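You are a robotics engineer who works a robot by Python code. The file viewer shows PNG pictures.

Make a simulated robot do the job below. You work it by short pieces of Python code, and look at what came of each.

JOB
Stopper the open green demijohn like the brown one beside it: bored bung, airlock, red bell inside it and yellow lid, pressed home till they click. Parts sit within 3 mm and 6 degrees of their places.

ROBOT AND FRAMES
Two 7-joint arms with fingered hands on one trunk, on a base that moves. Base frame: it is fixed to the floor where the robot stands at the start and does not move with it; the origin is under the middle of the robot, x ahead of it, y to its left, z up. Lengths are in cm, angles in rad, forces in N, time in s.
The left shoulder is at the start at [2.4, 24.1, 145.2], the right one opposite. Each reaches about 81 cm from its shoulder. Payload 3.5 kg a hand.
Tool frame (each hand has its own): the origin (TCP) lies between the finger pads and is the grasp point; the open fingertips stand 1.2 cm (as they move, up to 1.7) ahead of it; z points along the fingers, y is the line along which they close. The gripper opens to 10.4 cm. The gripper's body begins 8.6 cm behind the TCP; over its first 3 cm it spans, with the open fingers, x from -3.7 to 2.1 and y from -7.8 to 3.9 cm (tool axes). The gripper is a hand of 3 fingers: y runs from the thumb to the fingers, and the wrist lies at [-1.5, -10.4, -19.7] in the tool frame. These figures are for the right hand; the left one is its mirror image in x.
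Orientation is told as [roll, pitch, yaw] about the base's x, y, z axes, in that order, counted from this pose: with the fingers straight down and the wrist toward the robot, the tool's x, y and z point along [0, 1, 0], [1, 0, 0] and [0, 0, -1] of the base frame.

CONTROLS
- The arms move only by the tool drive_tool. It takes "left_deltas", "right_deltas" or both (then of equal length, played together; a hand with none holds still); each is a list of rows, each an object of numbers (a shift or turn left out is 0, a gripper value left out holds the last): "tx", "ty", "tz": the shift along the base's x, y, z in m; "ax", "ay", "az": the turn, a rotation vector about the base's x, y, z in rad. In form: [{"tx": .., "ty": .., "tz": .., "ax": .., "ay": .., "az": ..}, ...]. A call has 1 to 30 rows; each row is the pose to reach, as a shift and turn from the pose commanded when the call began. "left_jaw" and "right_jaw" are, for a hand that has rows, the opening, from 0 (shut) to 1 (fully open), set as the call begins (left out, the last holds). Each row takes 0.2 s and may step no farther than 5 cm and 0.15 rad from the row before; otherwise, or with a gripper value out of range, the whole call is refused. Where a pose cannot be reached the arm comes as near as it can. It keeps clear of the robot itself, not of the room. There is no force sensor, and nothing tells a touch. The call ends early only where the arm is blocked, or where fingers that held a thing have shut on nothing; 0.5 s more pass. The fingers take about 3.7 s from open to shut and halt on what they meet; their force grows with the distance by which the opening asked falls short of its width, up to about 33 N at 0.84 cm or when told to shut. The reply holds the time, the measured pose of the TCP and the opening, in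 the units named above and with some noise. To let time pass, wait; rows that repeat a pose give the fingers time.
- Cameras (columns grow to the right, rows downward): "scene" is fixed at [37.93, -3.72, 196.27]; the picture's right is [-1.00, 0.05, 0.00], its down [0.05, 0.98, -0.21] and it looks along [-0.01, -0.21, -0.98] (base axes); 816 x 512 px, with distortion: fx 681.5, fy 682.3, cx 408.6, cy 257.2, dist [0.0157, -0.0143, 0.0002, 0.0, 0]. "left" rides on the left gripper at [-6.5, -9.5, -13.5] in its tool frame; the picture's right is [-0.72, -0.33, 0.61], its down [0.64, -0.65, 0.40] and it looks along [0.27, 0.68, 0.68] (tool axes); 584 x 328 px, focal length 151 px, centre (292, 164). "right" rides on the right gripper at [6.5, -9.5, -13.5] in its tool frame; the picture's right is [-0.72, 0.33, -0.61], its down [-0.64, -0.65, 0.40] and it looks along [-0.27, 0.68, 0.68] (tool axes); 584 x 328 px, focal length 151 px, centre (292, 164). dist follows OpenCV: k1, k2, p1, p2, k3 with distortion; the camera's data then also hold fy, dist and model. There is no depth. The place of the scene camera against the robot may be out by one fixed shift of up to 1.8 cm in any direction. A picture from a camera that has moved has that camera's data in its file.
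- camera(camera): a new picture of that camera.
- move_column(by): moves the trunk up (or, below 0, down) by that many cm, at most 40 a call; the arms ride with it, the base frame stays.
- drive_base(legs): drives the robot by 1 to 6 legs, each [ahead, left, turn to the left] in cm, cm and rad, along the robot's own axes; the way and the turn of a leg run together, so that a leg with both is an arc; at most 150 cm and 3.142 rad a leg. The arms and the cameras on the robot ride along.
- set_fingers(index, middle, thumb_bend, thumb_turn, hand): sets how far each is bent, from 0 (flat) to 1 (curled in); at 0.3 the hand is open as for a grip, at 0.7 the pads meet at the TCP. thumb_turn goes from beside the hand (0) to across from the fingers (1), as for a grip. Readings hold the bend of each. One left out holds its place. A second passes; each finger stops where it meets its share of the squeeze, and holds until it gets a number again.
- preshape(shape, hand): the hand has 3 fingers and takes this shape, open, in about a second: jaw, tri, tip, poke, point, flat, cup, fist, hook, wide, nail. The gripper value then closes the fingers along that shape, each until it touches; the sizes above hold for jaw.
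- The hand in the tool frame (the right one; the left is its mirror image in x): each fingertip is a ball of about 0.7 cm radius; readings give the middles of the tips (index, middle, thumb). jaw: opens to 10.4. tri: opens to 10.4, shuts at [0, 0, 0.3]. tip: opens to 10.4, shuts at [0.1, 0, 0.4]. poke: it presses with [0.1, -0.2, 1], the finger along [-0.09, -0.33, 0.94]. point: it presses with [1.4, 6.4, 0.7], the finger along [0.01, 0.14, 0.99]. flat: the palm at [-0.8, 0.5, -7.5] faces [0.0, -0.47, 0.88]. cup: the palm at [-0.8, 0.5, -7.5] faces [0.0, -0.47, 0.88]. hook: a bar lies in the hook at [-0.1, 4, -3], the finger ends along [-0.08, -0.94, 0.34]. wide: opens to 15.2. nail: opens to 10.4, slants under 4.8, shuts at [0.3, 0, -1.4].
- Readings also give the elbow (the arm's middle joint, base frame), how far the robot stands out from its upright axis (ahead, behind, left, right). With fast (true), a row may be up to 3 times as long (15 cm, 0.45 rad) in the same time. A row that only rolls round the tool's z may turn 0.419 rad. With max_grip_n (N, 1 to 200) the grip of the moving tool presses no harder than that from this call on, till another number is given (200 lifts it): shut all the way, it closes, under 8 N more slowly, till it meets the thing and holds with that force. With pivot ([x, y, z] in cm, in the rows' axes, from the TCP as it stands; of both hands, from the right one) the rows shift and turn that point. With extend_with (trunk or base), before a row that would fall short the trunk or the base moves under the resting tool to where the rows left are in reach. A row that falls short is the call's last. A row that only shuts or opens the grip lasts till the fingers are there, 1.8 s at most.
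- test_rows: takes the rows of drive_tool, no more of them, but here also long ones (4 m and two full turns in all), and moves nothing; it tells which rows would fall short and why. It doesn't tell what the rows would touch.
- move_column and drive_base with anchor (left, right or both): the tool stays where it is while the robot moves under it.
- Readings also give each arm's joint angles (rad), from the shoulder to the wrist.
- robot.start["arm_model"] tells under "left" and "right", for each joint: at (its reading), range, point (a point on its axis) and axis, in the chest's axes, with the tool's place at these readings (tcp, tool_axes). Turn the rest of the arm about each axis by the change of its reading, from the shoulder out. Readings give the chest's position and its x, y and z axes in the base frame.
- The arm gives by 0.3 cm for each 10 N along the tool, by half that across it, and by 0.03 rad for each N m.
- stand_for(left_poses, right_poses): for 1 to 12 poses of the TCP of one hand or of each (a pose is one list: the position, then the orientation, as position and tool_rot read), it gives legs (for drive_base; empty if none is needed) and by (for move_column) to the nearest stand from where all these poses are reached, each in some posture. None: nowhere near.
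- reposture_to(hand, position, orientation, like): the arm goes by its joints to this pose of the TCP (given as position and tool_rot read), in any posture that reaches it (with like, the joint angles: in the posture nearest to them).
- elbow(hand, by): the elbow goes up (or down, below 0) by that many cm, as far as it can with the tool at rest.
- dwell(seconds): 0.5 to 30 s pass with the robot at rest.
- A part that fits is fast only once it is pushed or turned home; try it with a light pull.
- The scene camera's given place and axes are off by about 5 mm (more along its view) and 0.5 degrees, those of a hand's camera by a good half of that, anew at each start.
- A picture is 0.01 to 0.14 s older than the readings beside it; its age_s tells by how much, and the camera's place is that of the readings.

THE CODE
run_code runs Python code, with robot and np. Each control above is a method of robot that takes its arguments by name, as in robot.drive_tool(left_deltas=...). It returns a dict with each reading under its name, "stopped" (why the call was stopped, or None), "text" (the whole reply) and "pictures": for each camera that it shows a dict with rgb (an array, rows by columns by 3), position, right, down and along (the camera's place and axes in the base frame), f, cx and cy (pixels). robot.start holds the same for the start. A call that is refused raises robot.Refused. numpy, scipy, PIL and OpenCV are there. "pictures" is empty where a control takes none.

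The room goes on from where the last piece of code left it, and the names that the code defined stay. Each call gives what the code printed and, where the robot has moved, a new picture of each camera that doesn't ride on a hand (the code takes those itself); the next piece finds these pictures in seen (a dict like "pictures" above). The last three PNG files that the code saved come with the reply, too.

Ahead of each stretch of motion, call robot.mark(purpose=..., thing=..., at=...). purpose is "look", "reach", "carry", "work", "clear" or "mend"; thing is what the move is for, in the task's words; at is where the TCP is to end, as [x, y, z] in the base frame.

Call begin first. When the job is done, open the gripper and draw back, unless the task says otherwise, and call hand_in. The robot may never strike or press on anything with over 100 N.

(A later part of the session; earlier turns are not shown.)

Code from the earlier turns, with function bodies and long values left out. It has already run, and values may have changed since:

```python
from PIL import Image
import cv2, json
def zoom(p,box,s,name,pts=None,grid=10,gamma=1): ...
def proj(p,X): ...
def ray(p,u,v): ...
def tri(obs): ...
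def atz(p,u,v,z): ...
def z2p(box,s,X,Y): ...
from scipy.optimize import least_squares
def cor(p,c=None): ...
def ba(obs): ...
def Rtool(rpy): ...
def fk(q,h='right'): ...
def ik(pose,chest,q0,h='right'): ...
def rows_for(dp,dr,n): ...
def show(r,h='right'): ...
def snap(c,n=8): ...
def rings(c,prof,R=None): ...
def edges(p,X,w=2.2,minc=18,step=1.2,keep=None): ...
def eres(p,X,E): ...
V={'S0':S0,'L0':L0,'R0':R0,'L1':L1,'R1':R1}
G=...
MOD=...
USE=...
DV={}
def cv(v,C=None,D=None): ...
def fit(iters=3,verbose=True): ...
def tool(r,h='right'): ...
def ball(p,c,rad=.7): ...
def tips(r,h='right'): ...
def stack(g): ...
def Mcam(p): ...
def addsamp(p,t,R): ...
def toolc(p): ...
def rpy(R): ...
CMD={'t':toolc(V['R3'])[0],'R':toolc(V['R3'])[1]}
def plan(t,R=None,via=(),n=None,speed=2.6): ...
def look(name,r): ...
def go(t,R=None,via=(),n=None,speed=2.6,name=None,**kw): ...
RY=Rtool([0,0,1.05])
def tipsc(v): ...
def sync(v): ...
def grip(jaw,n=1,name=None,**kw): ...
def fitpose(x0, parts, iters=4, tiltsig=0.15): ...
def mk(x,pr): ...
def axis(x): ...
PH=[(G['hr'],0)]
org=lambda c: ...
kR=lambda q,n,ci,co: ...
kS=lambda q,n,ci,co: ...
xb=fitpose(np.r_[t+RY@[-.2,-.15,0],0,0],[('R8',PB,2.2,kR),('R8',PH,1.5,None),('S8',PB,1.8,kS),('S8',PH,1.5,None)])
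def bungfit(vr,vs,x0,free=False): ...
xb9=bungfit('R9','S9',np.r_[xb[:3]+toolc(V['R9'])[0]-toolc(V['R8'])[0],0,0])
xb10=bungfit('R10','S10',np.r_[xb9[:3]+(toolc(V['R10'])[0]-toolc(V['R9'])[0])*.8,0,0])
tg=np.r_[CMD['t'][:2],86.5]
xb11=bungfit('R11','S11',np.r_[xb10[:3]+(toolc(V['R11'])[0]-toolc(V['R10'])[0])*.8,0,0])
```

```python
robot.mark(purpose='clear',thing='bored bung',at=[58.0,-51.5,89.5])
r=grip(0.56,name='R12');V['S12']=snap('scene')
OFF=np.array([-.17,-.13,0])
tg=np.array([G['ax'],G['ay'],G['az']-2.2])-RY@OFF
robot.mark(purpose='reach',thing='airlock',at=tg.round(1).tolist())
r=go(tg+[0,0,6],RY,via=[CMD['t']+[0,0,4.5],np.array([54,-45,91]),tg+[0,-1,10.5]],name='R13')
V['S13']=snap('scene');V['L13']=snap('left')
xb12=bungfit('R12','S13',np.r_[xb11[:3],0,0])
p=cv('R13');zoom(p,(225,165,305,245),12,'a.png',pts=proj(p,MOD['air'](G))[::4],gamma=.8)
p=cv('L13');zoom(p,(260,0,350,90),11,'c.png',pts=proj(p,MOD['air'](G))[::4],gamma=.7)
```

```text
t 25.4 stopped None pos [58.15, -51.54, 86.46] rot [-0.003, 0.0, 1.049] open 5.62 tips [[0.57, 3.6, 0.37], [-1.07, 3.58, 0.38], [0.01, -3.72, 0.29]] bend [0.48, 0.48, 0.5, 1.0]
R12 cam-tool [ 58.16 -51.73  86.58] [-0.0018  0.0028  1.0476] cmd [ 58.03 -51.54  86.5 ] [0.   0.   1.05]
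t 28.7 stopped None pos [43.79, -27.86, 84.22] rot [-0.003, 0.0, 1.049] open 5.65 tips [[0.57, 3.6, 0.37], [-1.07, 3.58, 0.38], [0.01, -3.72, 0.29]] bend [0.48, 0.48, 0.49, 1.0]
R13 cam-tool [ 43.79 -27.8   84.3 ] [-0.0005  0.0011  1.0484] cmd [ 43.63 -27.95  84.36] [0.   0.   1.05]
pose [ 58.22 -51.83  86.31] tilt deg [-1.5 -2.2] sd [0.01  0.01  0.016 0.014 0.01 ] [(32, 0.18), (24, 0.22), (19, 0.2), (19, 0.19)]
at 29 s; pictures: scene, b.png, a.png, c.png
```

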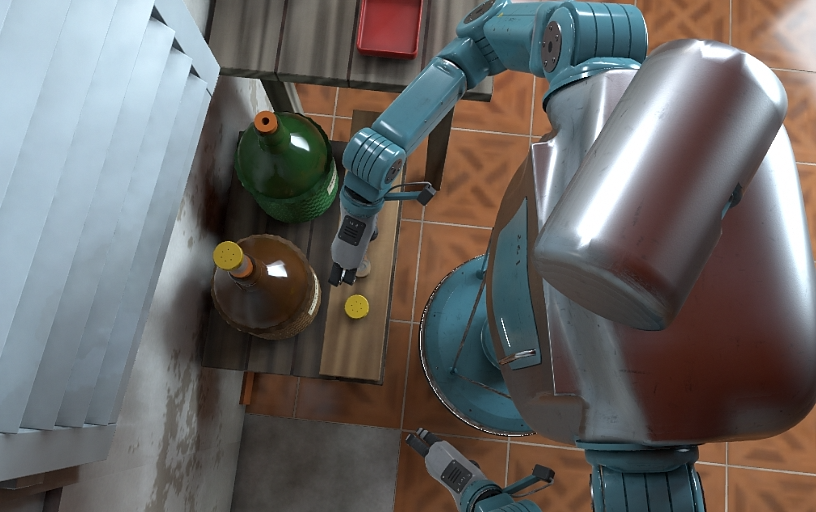

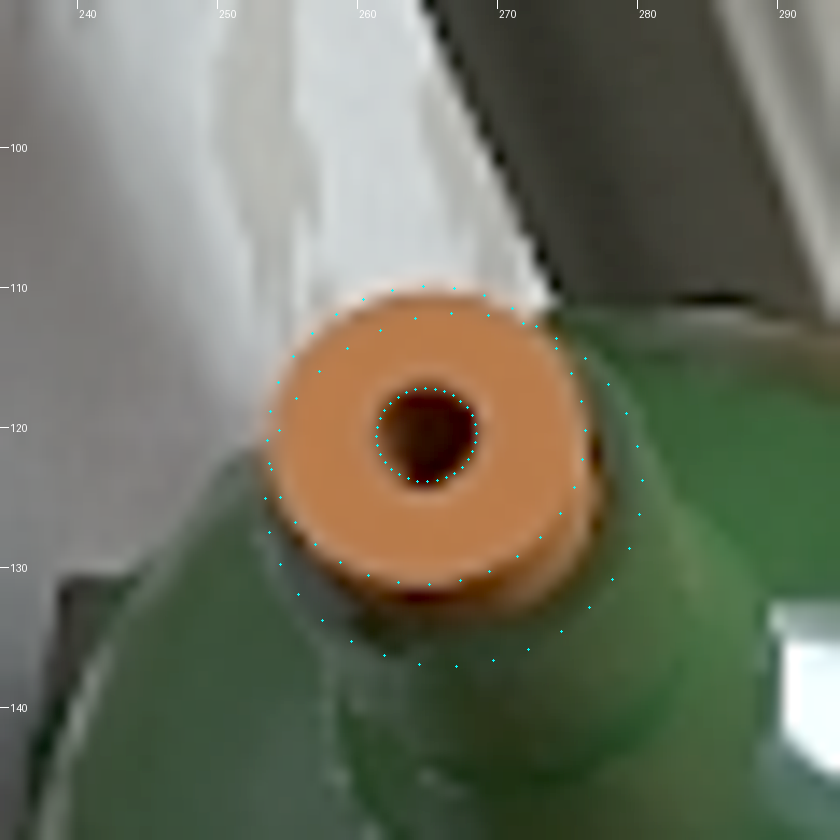

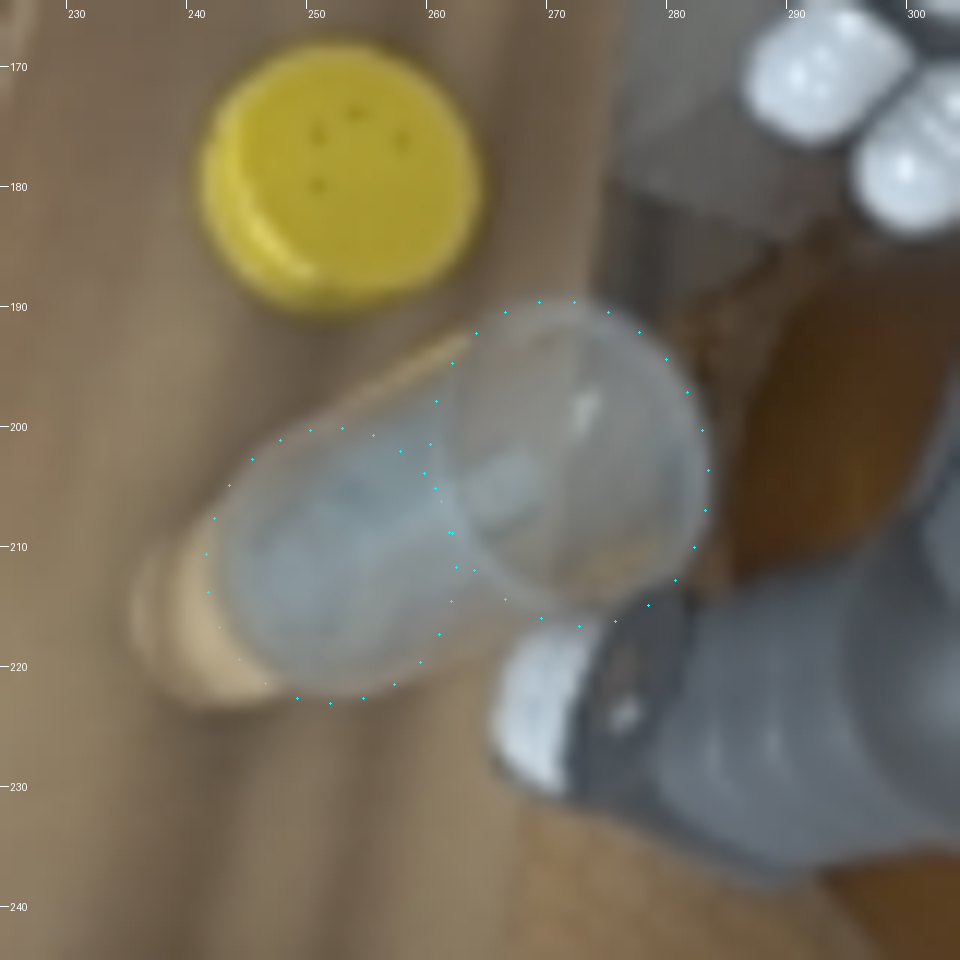

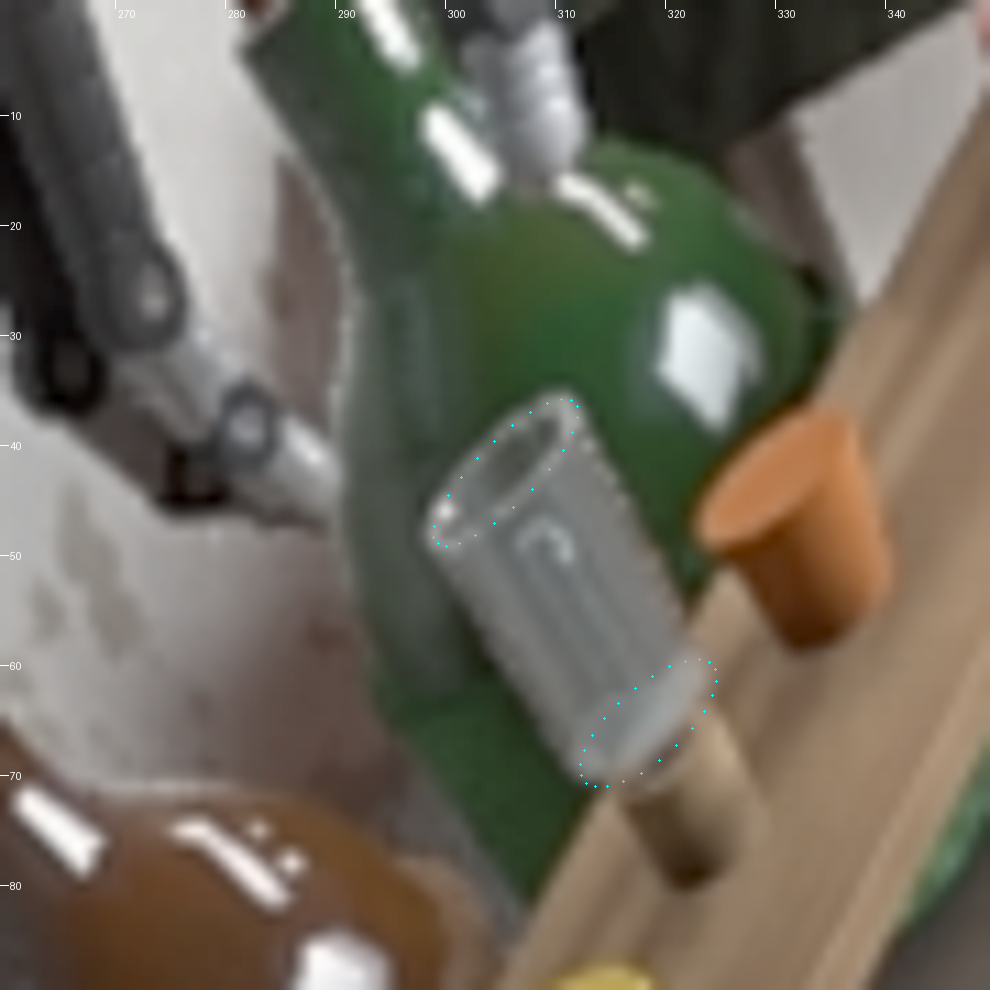

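```python
USE['R13']=['air','lid']
fit(2,verbose=False);print({k:round(float(G[k]),2) for k in ['zs','nx','ny','nz','ax','ay','az','ar','ah','lx','ly']},DV['R13'].round(3))
tg=np.array([G['ax'],G['ay'],G['az']-2.2])-RY@OFF-[.08,.06,0]
r=go(tg,RY,speed=1.5,name='R14',right_jaw=0.5)
V['L14']=snap('left')
PA=[(G['ar'],0),(G['ar'],-G['ah'])]
xa=fitpose([G['ax'],G['ay'],G['az'],0,0],[('R13',PA,2,None),('L13',PA,2,None)])
p=cv('R14');zoom(p,(235,155,325,235),11,'a.png',pts=proj(p,MOD['air'](G))[::4],gamma=.8)
if abs(r['right_position'][2]-tg[2])<.35:
    r=grip(0,name='R15',max_grip_n=25);V['L15']=snap('left')
    p=cv('R15');zoom(p,(235,155,325,235),11,'b.png',pts=proj(p,MOD['air'](G))[::4],gamma=.8)
    p=cv('L15');zoom(p,(260,0,350,90),11,'c.png',pts=proj(p,MOD['air'](G))[::4],gamma=.7)
```

```text
{'zs': 70.84, 'nx': 58.18, 'ny': -51.77, 'nz': 84.8, 'ax': 43.7, 'ay': -28.14, 'az': 80.57, 'ar': 1.78, 'ah': 6.09, 'lx': 44.89, 'ly': -21.41} [-0.015  0.024 -0.006 -0.001 -0.    -0.   ]
t 30.2 stopped None pos [43.63, -27.99, 78.28] rot [-0.003, 0.002, 1.049] open 5.2 tips [[0.71, 3.33, 0.38], [-1.16, 3.29, 0.45], [-0.01, -3.38, 0.26]] bend [0.5, 0.5, 0.5, 1.0]
R14 cam-tool [ 43.68 -28.04  78.43] [-0.      0.0022  1.048 ] cmd [ 43.54 -28.01  78.37] [0.   0.   1.05]
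pose [ 43.69 -28.15  80.58] tilt deg [ 0.3 -0.5] sd [0.013 0.01  0.019 0.003 0.003] [(87, 0.4), (55, 0.38)]
t 32.1 stopped None pos [43.6, -28.03, 78.28] rot [-0.003, 0.0, 1.049] open 2.86 tips [[0.65, 1.98, 0.36], [-1.09, 2.01, 0.26], [0.04, -2.34, 0.3]] bend [0.6, 0.61, 0.58, 1.0]
R15 cam-tool [ 43.64 -28.07  78.41] [-0.0004  0.0019  1.0478] cmd [ 43.54 -28.01  78.37] [0.   0.   1.05]
at 32 s; pictures: scene, a.png, b.png, c.png
```

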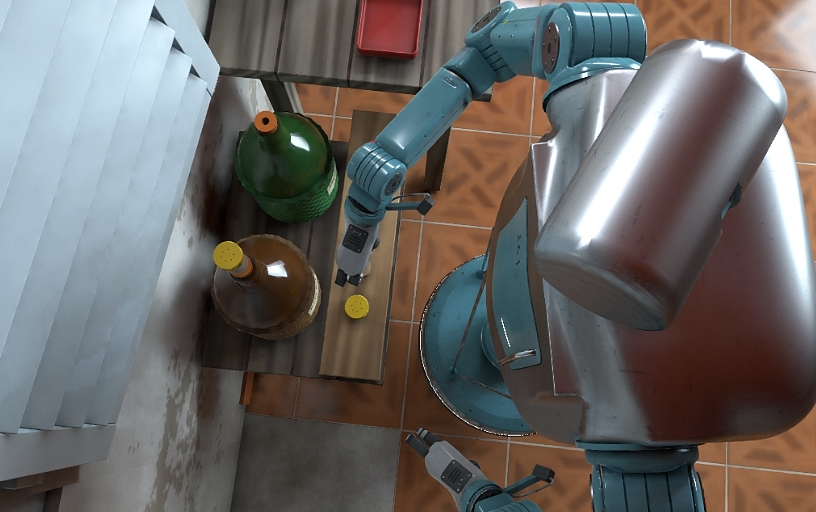

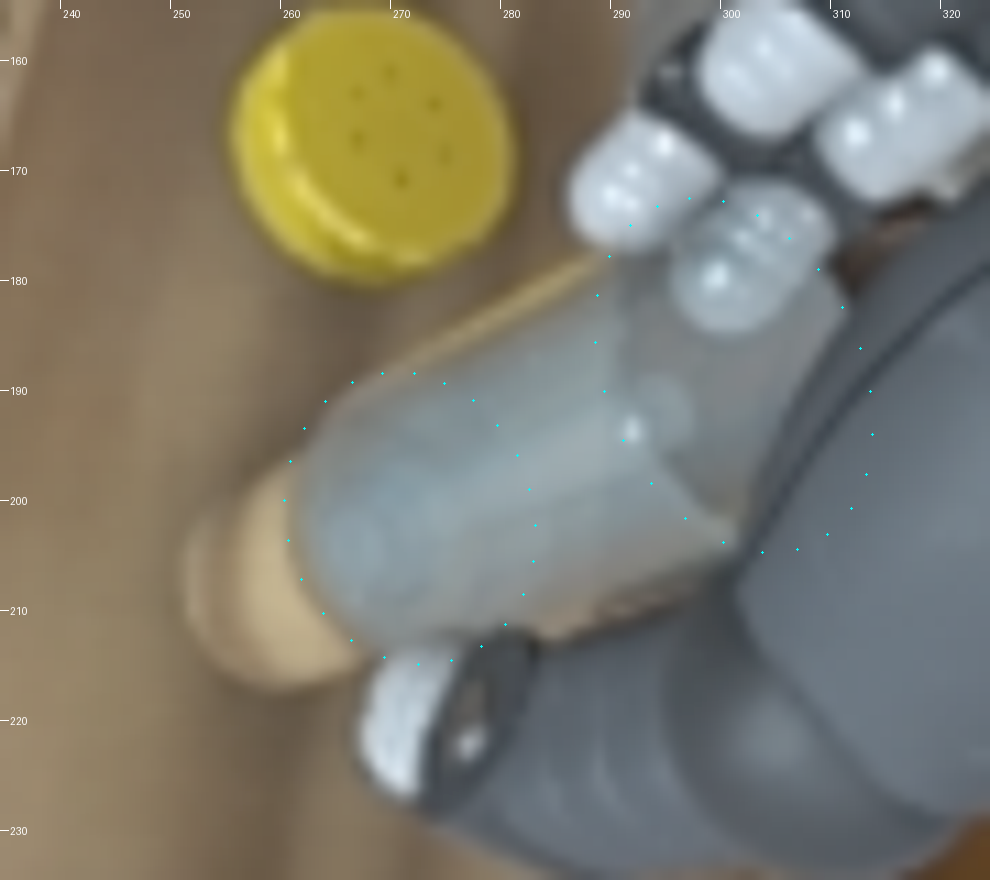

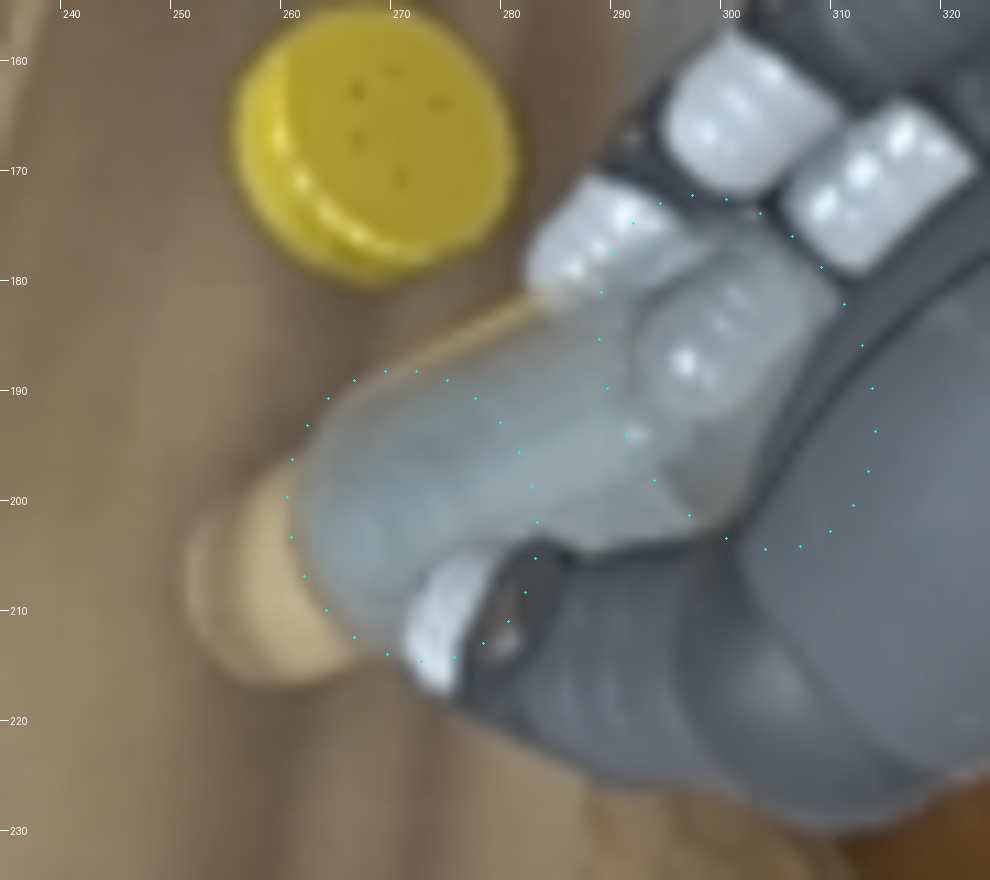

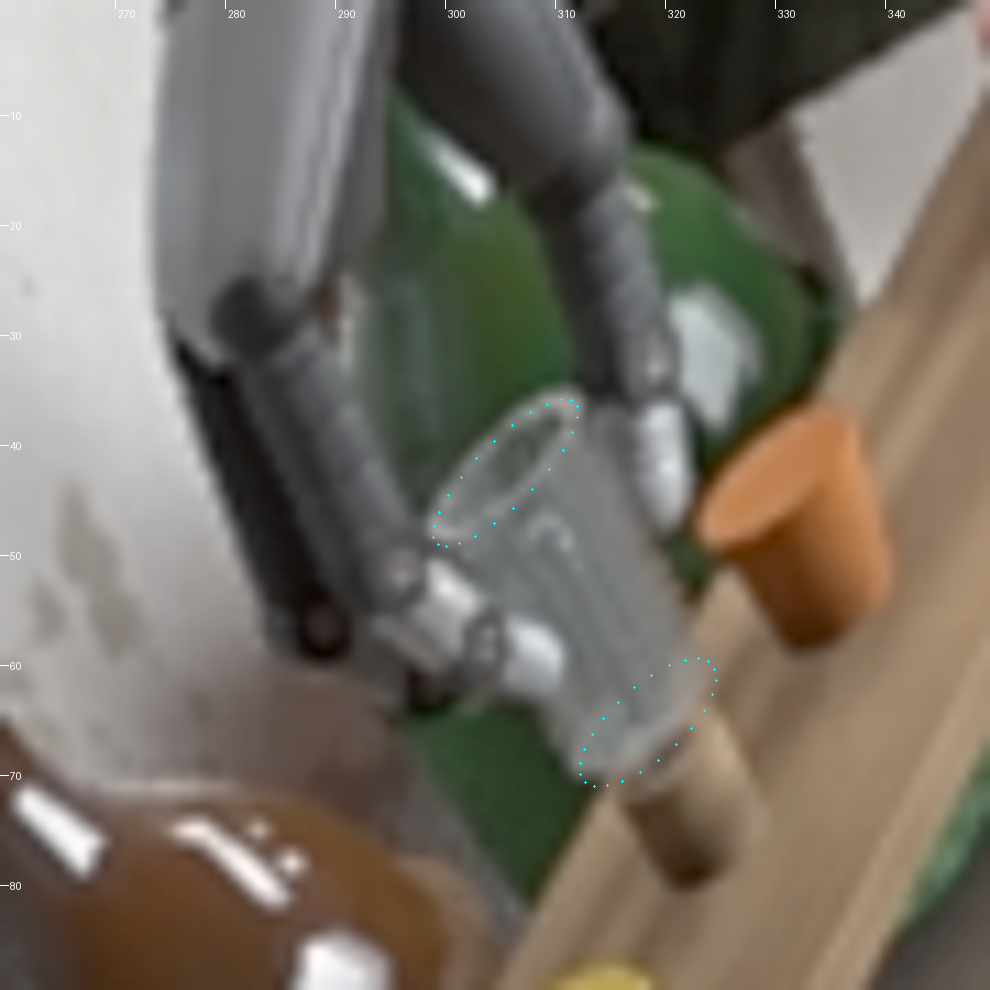

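```python
robot.mark(purpose='carry',thing='airlock',at=[58.1,-51.7,92.0])
r=go(CMD['t']+[.03,-.03,5.2],RY,n=6,name='R16');V['L16']=snap('left',16);V['S16']=snap('scene')
d=toolc(V['R16'])[0]-toolc(V['R15'])[0]
xa0=np.r_[np.array([G['ax'],G['ay'],G['az']])+d,0,0]
PS=[(.55,-G['ah']),(.55,-9.6)]
HOLD=rings([G['ax'],G['ay'],0],[(1.25,G['zs']),(1.25,G['zs']+3.0),(.6,G['zs']+3.0)])
p=cv('R16');zoom(p,(225,155,325,235),10,'b.png',pts=proj(p,np.vstack([mk(xa0,PA+PS)]))[::6],gamma=.8)
p=cv('L16');zoom(p,(270,0,340,90),12,'c.png',pts=proj(p,np.vstack([mk(xa0,PA+PS),HOLD]))[::8],gamma=.7)
```

```text
t 33.8 stopped None pos [43.69, -28.23, 83.61] rot [-0.003, 0.0, 1.049] open 2.4 tips [[0.53, 2.05, 0.36], [-1.09, 2.03, 0.36], [0.04, -2.34, 0.3]] bend [0.6, 0.6, 0.58, 1.0]
R16 cam-tool [ 43.68 -28.13  83.64] [-0.0026  0.0015  1.0456] cmd [ 43.57 -28.04  83.57] [0.   0.   1.05]
at 34 s; pictures: scene, b.png, c.png
```

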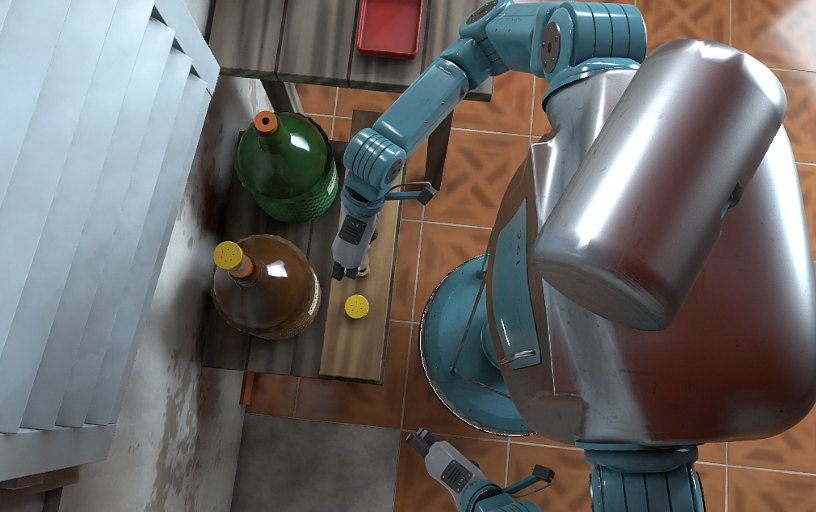

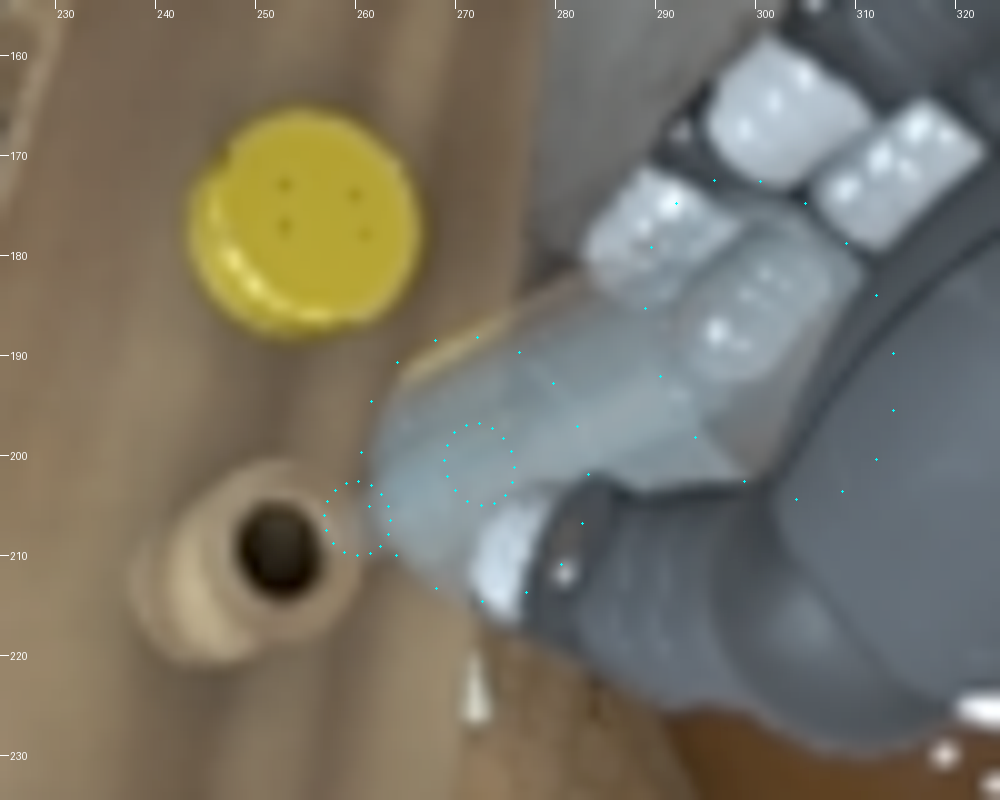

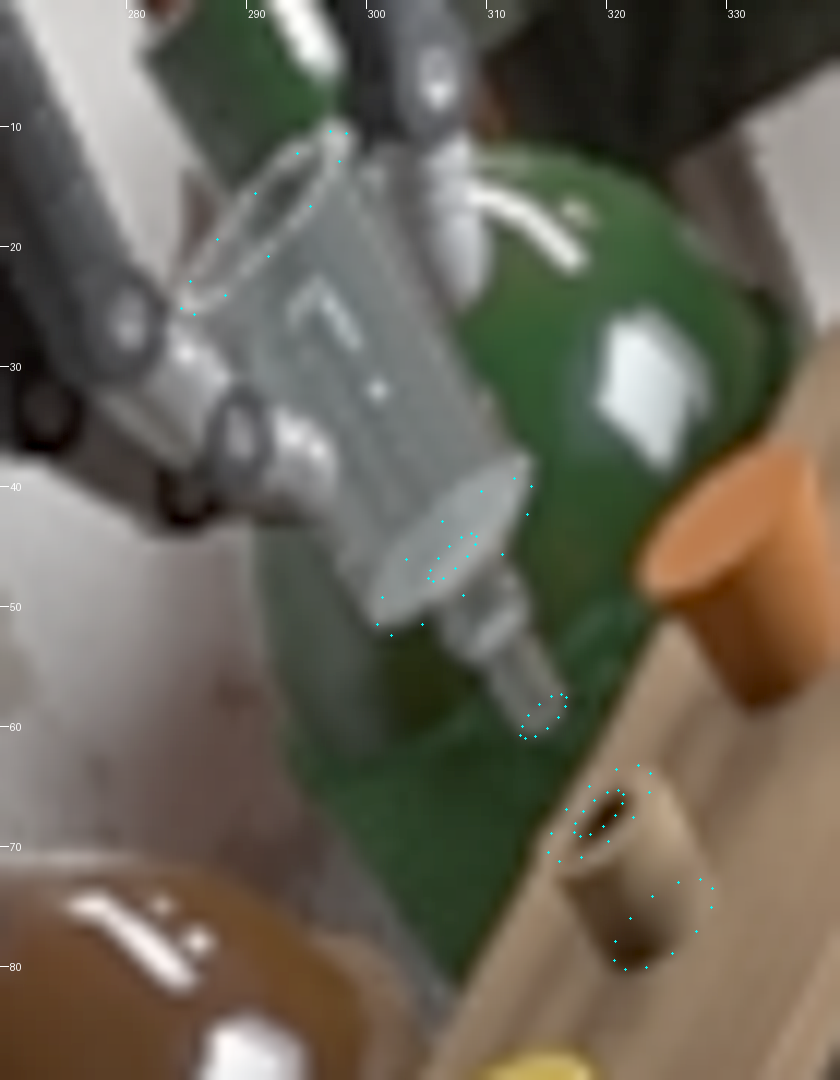

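```python
PA=[(1.76,0),(1.76,-6.0)];PST=[(.52,-7.9),(.52,-9.6)];PCOL=[(.8,-6.0),(.8,-7.6)]
kRa=lambda q,n,ci,co:(q[0]<282 and q[1]<200) or q[0]<270
kLa=lambda q,n,ci,co:(n[0]>.3 and n[1]<0 and q[1]>25) or (q[1]>42 and q[0]<303) or (q[1]>38 and q[0]>311) or (q[1]<22 and q[0]<296)
kLs=lambda q,n,ci,co:q[1]>54
xa=fitpose(xa0,[('R16',PA,2,kRa),('L16',PA,2,kLa),('L16',PST,1.6,kLs)])
t16,R16=toolc(V['R16']);tipA=xa[:3]-9.6*axis(xa);tipT=R16.T@(tipA-t16);axT=R16.T@axis(xa)
print('tip',tipA.round(2),'in tool',tipT.round(2),axT.round(3),'pred',xa0[:3].round(2))
BH=np.array([58.2,-51.8,86.28])
tg=BH+[0,0,1.8]-RY@tipT-[.12,-.03,0]
via=[CMD['t']+[.5,-2,8],np.array([49,-39,96.5]),np.array([54.5,-47.5,97])]
rows,Q,_=plan(tg,RY,via);print(Q.round(1).tolist());tx=robot.test_rows(right_deltas=rows)['text'];print(tx[:30])
if tx.startswith('every') and np.abs(xa[3:]).max()<.04:
    r=go(tg,RY,via,name='R17');print(r['right_joint angles'],r['right_elbow'])
    V['S17']=snap('scene',16)
    def held(v,tipT,axT,L):
        t,R=toolc(V[v]);a=R@axT;return np.r_[t+R@tipT+L*a,-a[1],a[0]]
    xa17=held('R17',tipT,axT,9.6);print(xa17,'tip',xa17[:3]-9.6*axis(xa17))
    XB=rings(BH,[(G['br'],0),(G['hr'],0)])
    p=cv('R17');zoom(p,(230,165,315,230),12,'a.png',pts=proj(p,np.vstack([mk(xa17,PA+PST[1:]),XB]))[::6],gamma=.8)
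    p=cv('S17');zoom(p,(225,70,295,145),13,'b.png',pts=proj(p,np.vstack([mk(xa17,PA+PST[1:]),XB]))[::6],gamma=.8)
```

```text
pose [ 44.26 -29.05  85.78] tilt deg [7.7 4.7] sd [0.036 0.047 0.027 0.009 0.007] [(32, 0.34), (28, 0.4), (15, 0.3)]
tip [ 43.48 -27.76  76.29] in tool [0.38 0.23 7.34] [-0.14  -0.077 -0.987] pred [ 43.74 -28.2   85.79]
[[43.6, -28.1, 84.0], [43.7, -28.4, 85.2], [43.8, -28.9, 87.1], [44.1, -29.7, 89.5], [44.9, -31.4, 91.7], [46.1, -33.8, 93.6], [47.6, -36.5, 95.0], [49.3, -39.4, 96.1], [51.1, -42.3, 96.7], [52.9, -45.0, 96.8], [54.6, -47.4, 96.7], [56.1, -49.4, 96.3], [57.3, -50.9, 95.9], [58.0, -51.8, 95.5], [58.3, -52.2, 95.4]]
every row is in reach
right fi
at 34 s; pictures: scene
```

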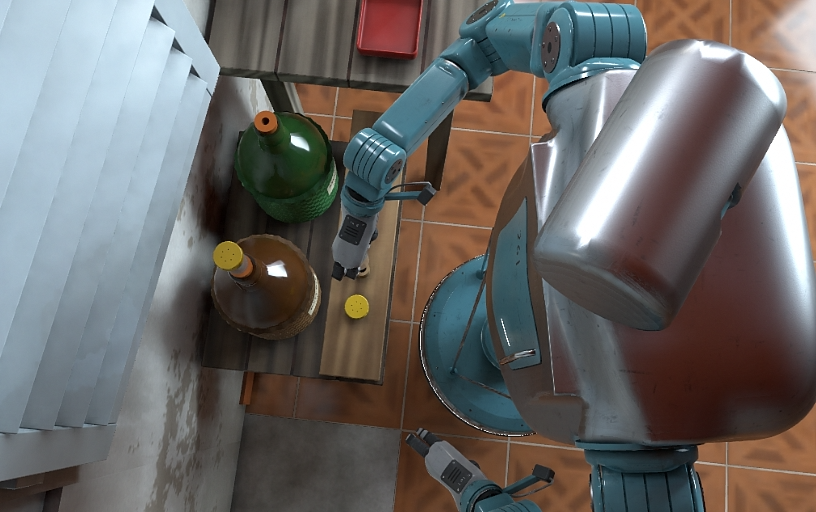

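```python
def strip(vs,box,s,name,ptsl=None,lo=60,hi=200):
    ims=[]
    for i,v in enumerate(vs):
        p=dict(V[v]);p['rgb']=np.clip((p['rgb'].astype(float)-lo)/(hi-lo)*255,0,255).astype(np.uint8)
        zoom(p,box,s,'/tmp/t.bmp',pts=None if ptsl is None else ptsl[i]);ims.append(np.array(Image.open('/tmp/t.bmp')))
    Image.fromarray(np.vstack([np.hstack(ims[i:i+2]) for i in range(0,len(ims),2)])).save(name)
V['R16']=dict(snap('right',30))
strip(['R14','R15','R16','R16'],(252,165,320,220),11,'a.png',[proj(cv('R14'),MOD['air'](G))[::6],proj(cv('R15'),MOD['air'](G))[::6],proj(cv('R16'),mk(xa0,PA+PST[1:]))[::6],proj(cv('R16'),mk(xa,PA+PST[1:]))[::6]])
strip(['S16','S16'],(335,235,385,285),14,'b.png',[proj(cv('S16'),mk(x,PA+PST[1:]))[::6] for x in (xa0,xa)],lo=20,hi=170)
```

```text
at 34 s; pictures: a.png, b.png
```

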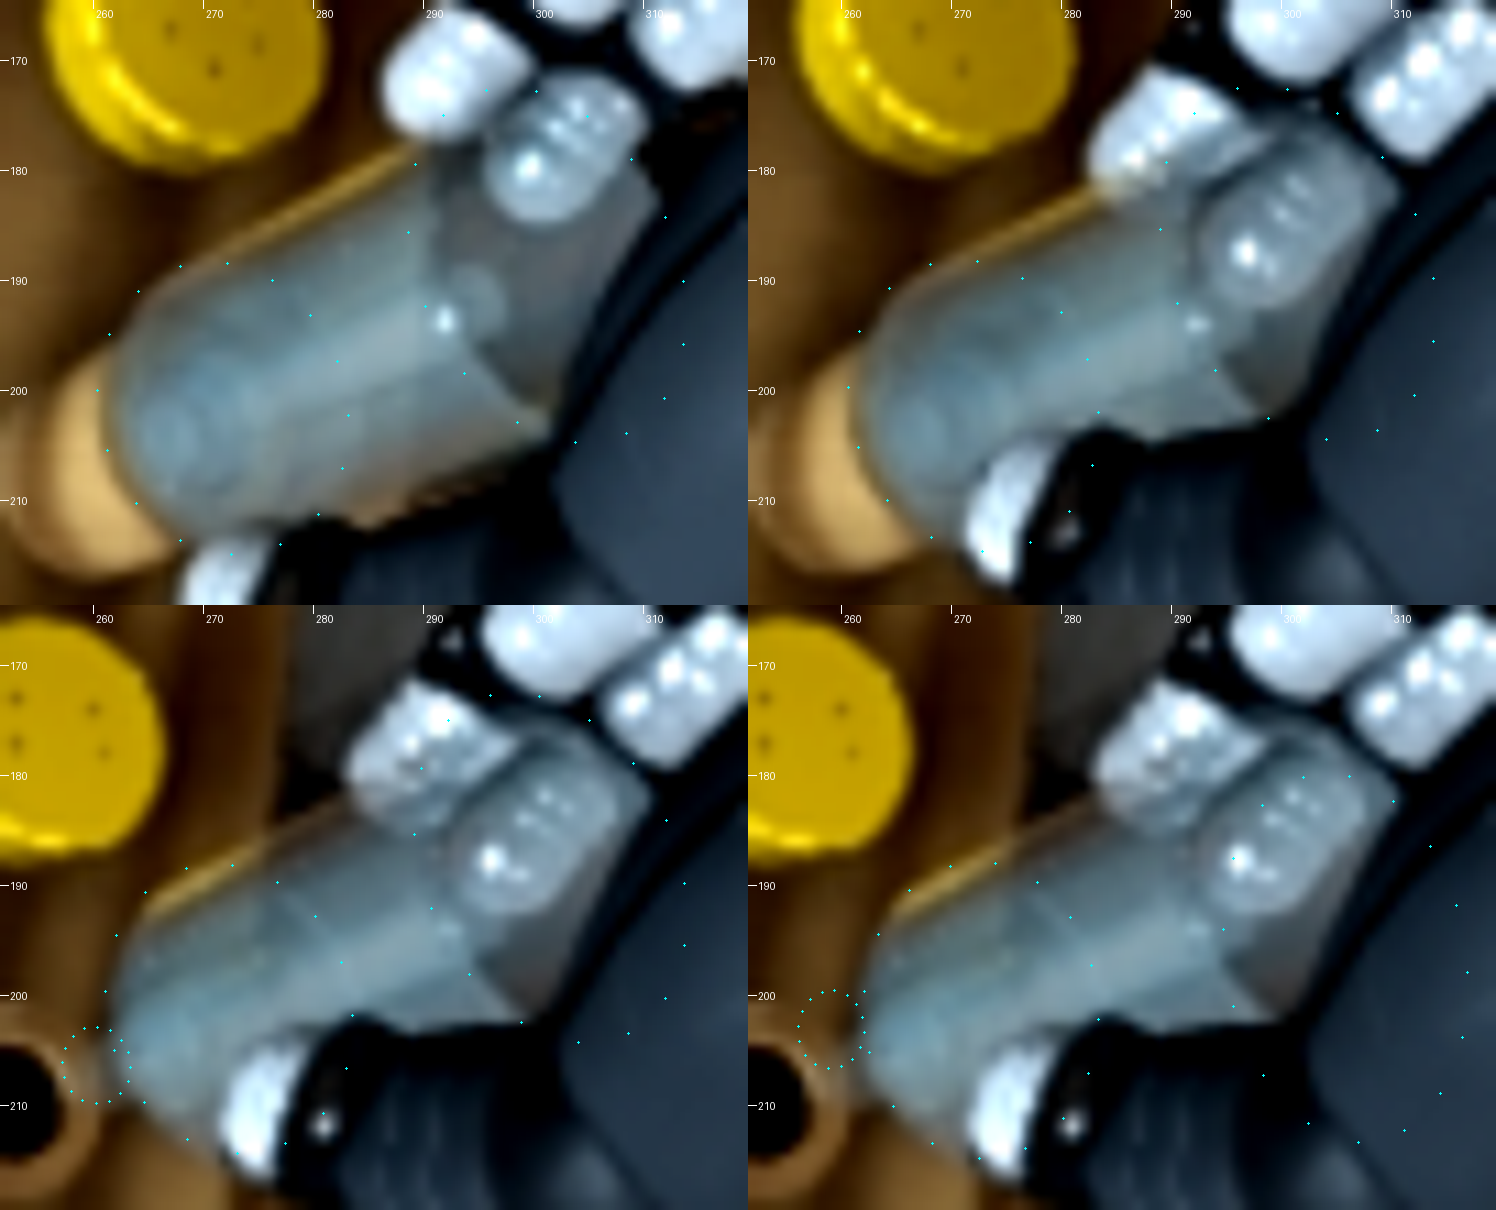

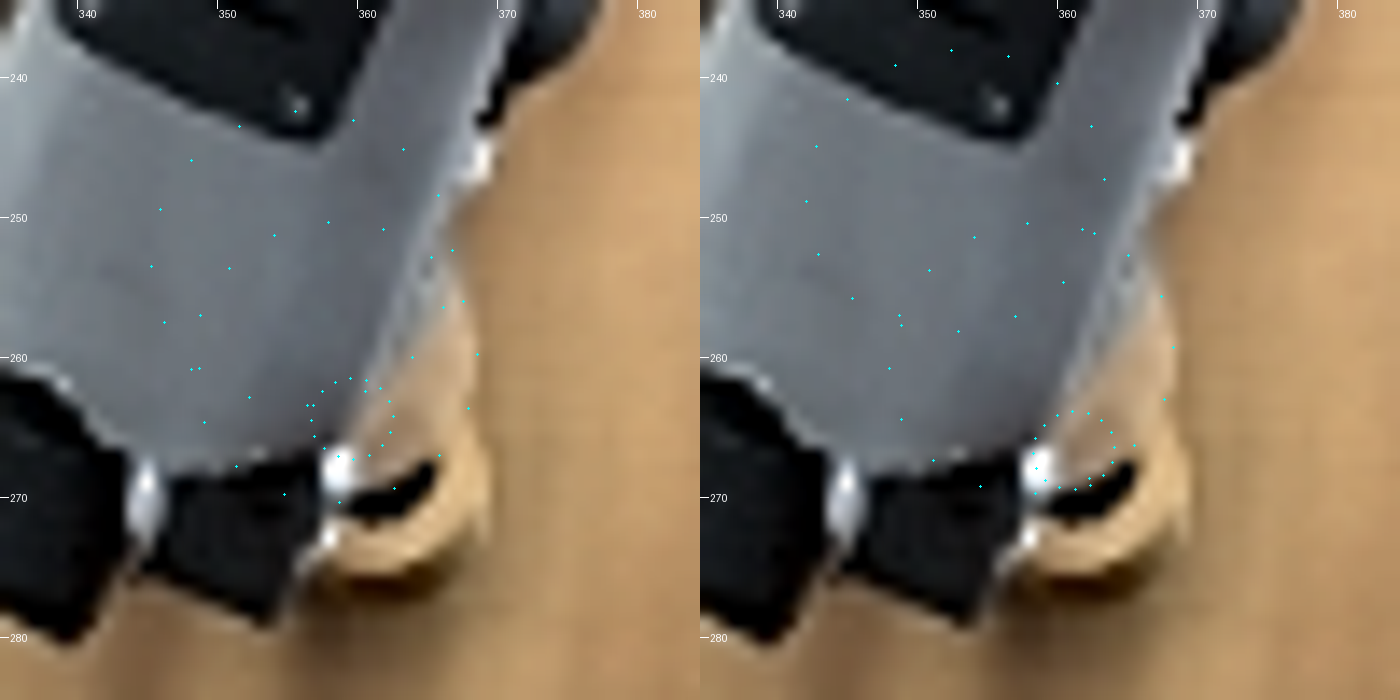

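```python
xa=xa0.copy();xa[:3]+=RY@[-.03,-.08,0];tipA=xa0[:3]-[0,0,9.6]+RY@[-.01,-.02,0]
t16,R16=toolc(V['R16']);tipT=R16.T@(tipA-t16);axT=R16.T@(xa[:3]-tipA)/9.6;print(tipT,axT)
xh=fitpose([G['ax'],G['ay'],73.84,0,0],[('R16',[(.7,0)],1.6,None),('L16',[(.7,0)],1.0,None)],tiltsig=.001)
tg=BH+[0,0,2.2]-RY@tipT-[.12,-.03,0]
via=[CMD['t']+[.5,-2,8],np.array([49,-39,96.5]),np.array([54.5,-47.5,97])]
rows,Q,_=plan(tg,RY,via);tx=robot.test_rows(right_deltas=rows)['text'];print(tx[:30])
def held(v,tipT,axT,L):
    t,R=toolc(V[v]);a=R@axT;return np.r_[t+R@tipT+L*a,-a[1],a[0]]
if tx.startswith('every'):
    r=go(tg,RY,via,name='R17');print(r['right_joint angles'],r['right_elbow'])
    V['S17']=snap('scene',16)
    xa17=held('R17',tipT,axT,9.6);print(xa17,'tip',xa17[:3]-9.6*axis(xa17))
    XB=rings(BH,[(G['br'],0),(G['hr'],0)])
    p=cv('R17');zoom(p,(230,165,315,230),12,'a.png',pts=proj(p,np.vstack([mk(xa17,PA+PST[1:]),XB]))[::6],gamma=.8)
    p=cv('S17');zoom(p,(225,70,295,145),13,'b.png',pts=proj(p,np.vstack([mk(xa17,PA+PST[1:]),XB]))[::6],gamma=.8)
```

```text
[-0.07678859 -0.04200876  7.44571891] [-0.00470263 -0.0077566  -0.99998056]
pose [ 43.68 -28.23  73.65] tilt deg [ 0. -0.] sd [0.032 0.029 0.032 0.001 0.001] [(23, 0.19), (12, 0.12)]
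every row is in reach
right fi
t 37.1 stopped None pos [58.13, -51.62, 95.95] rot [-0.002, 0.0, 1.049] open 2.35 tips [[0.73, 1.81, 0.38], [-0.95, 1.99, 0.37], [0.04, -2.34, 0.3]] bend [0.6, 0.6, 0.58, 1.0]
R17 cam-tool [ 58.13 -51.6   95.89] [-0.      0.0001  1.0484] cmd [ 58.03 -51.7   95.93] [0.   0.   1.05]
[0.661, 0.895, -0.351, 1.546, 1.457, -1.398, -0.824] [27.21, -64.56, 109.73]
[ 58.17596462 -51.75805726  98.04229662   0.00894026   0.000258  ] tip [ 58.1734879  -51.67223189  88.44268059]
at 37 s; pictures: scene, a.png, b.png
```

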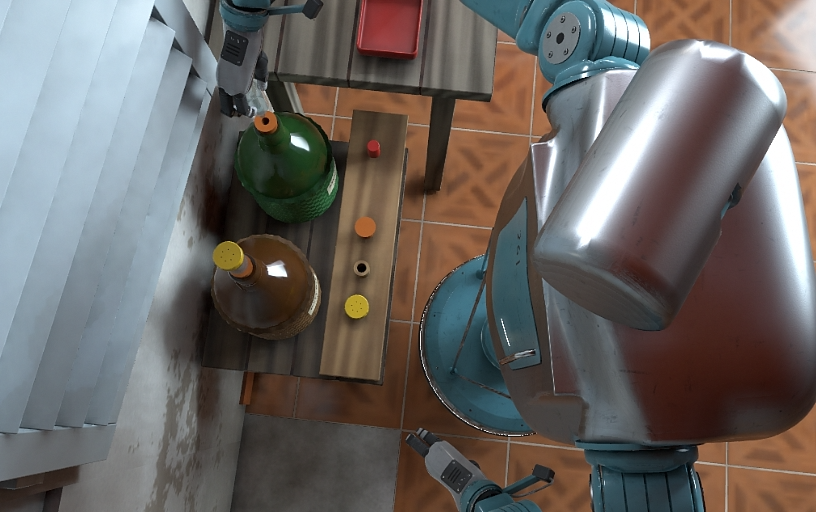

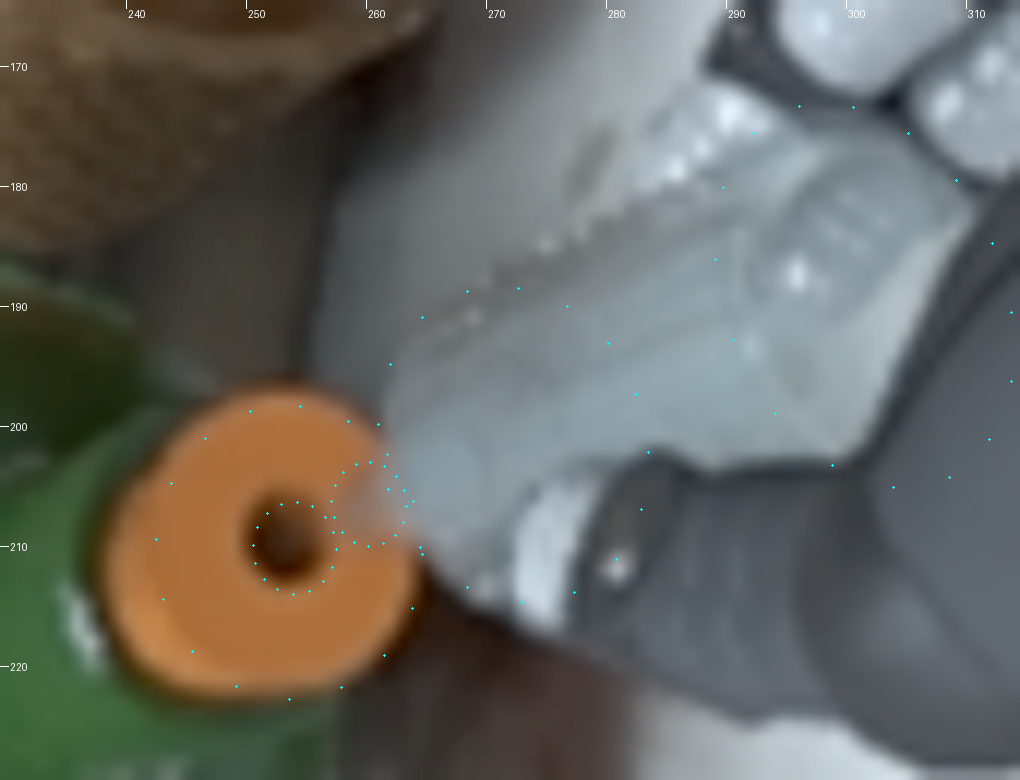

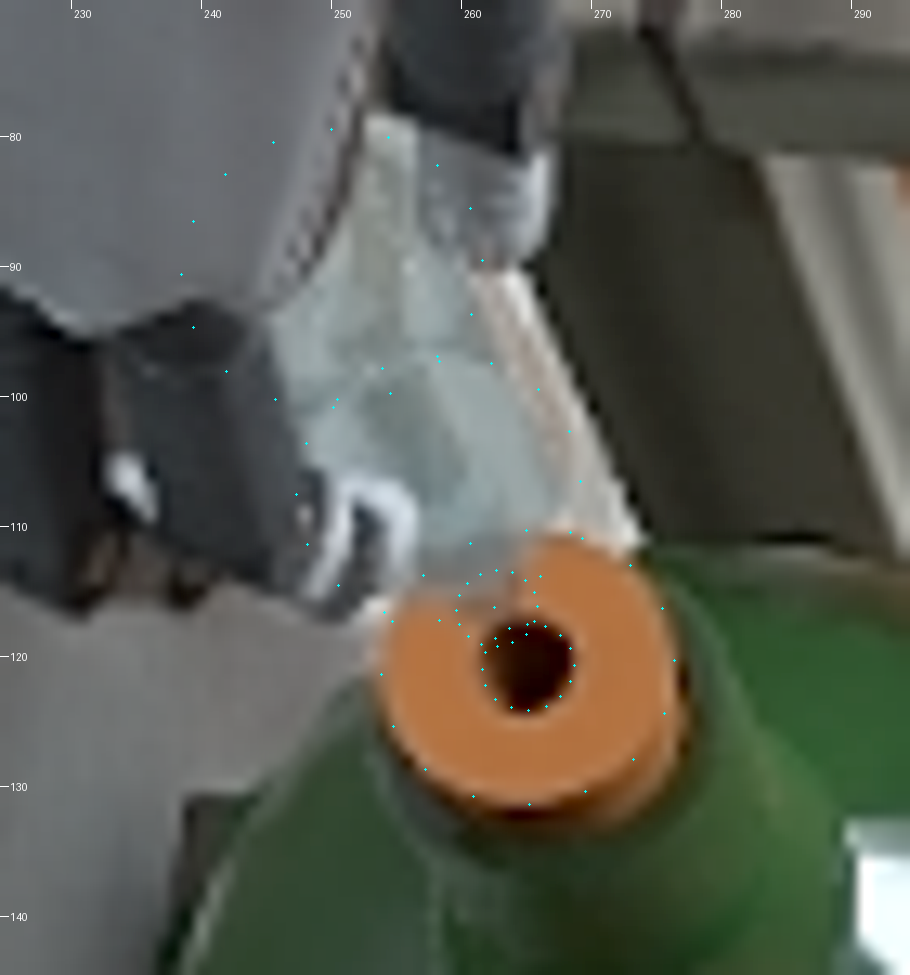

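```python
def fitxy(v,c,parts,iters=4):
    c=np.array(c,float)
    for it in range(iters):
        Es=[edges(cv(v),rings(c,pr),w=w,keep=k) for pr,w,k in parts]
        s=least_squares(lambda y:np.concatenate([eres(cv(v),rings(np.r_[y,c[2]],pr),E)/.25 for (pr,w,k),E in zip(parts,Es) if len(E)]),c[:2],loss='cauchy');c[:2]=s.x
    return c
for v in ['R11','R12','R17','S13','S17']:print(v,fitxy(v,BH,[(PH,1.6,None)]).round(2))
print('holder',fitxy('R16',[43.7,-28.2,73.7],[([(.7,0)],1.6,None)]),fitxy('S17',[43.7,-28.2,73.7],[([(.7,0)],1.6,None)]))
def chroma(v,box,s,name,pts):
    p=dict(V[v]);a=p['rgb'].astype(float);c=(a[...,0]-a[...,2])/(a.sum(2)+30)
    p['rgb']=cv2.applyColorMap(np.clip((c+.1)/.45*255,0,255).astype(np.uint8),cv2.COLORMAP_INFERNO)[...,::-1].copy();zoom(p,box,s,name,pts=pts,grid=5)
V['R17']=snap('right',24)
X=mk(xa17,[(.5,-9.6),(.8,-7.7),(1.76,-6)])
chroma('R17',(240,190,280,225),24,'a.png',proj(cv('R17'),X)[::4]);chroma('S17',(248,98,282,132),24,'b.png',proj(cv('S17'),X)[::4])
strip(['S17','S13'],(245,90,282,132),18,'c.png',[proj(cv('S17'),X)[::4],None],lo=70,hi=210)
```

```text
R11 [ 58.14 -51.76  86.28]
R12 [ 58.28 -51.86  86.28]
R17 [ 58.05 -51.68  86.28]
S13 [ 58.2  -51.87  86.28]
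S17 [ 58.2  -51.87  86.28]
holder [ 43.67850762 -28.27867439  73.7       ] [ 43.73723454 -28.21096001  73.7       ]
at 37 s; pictures: a.png, b.png, c.png
```

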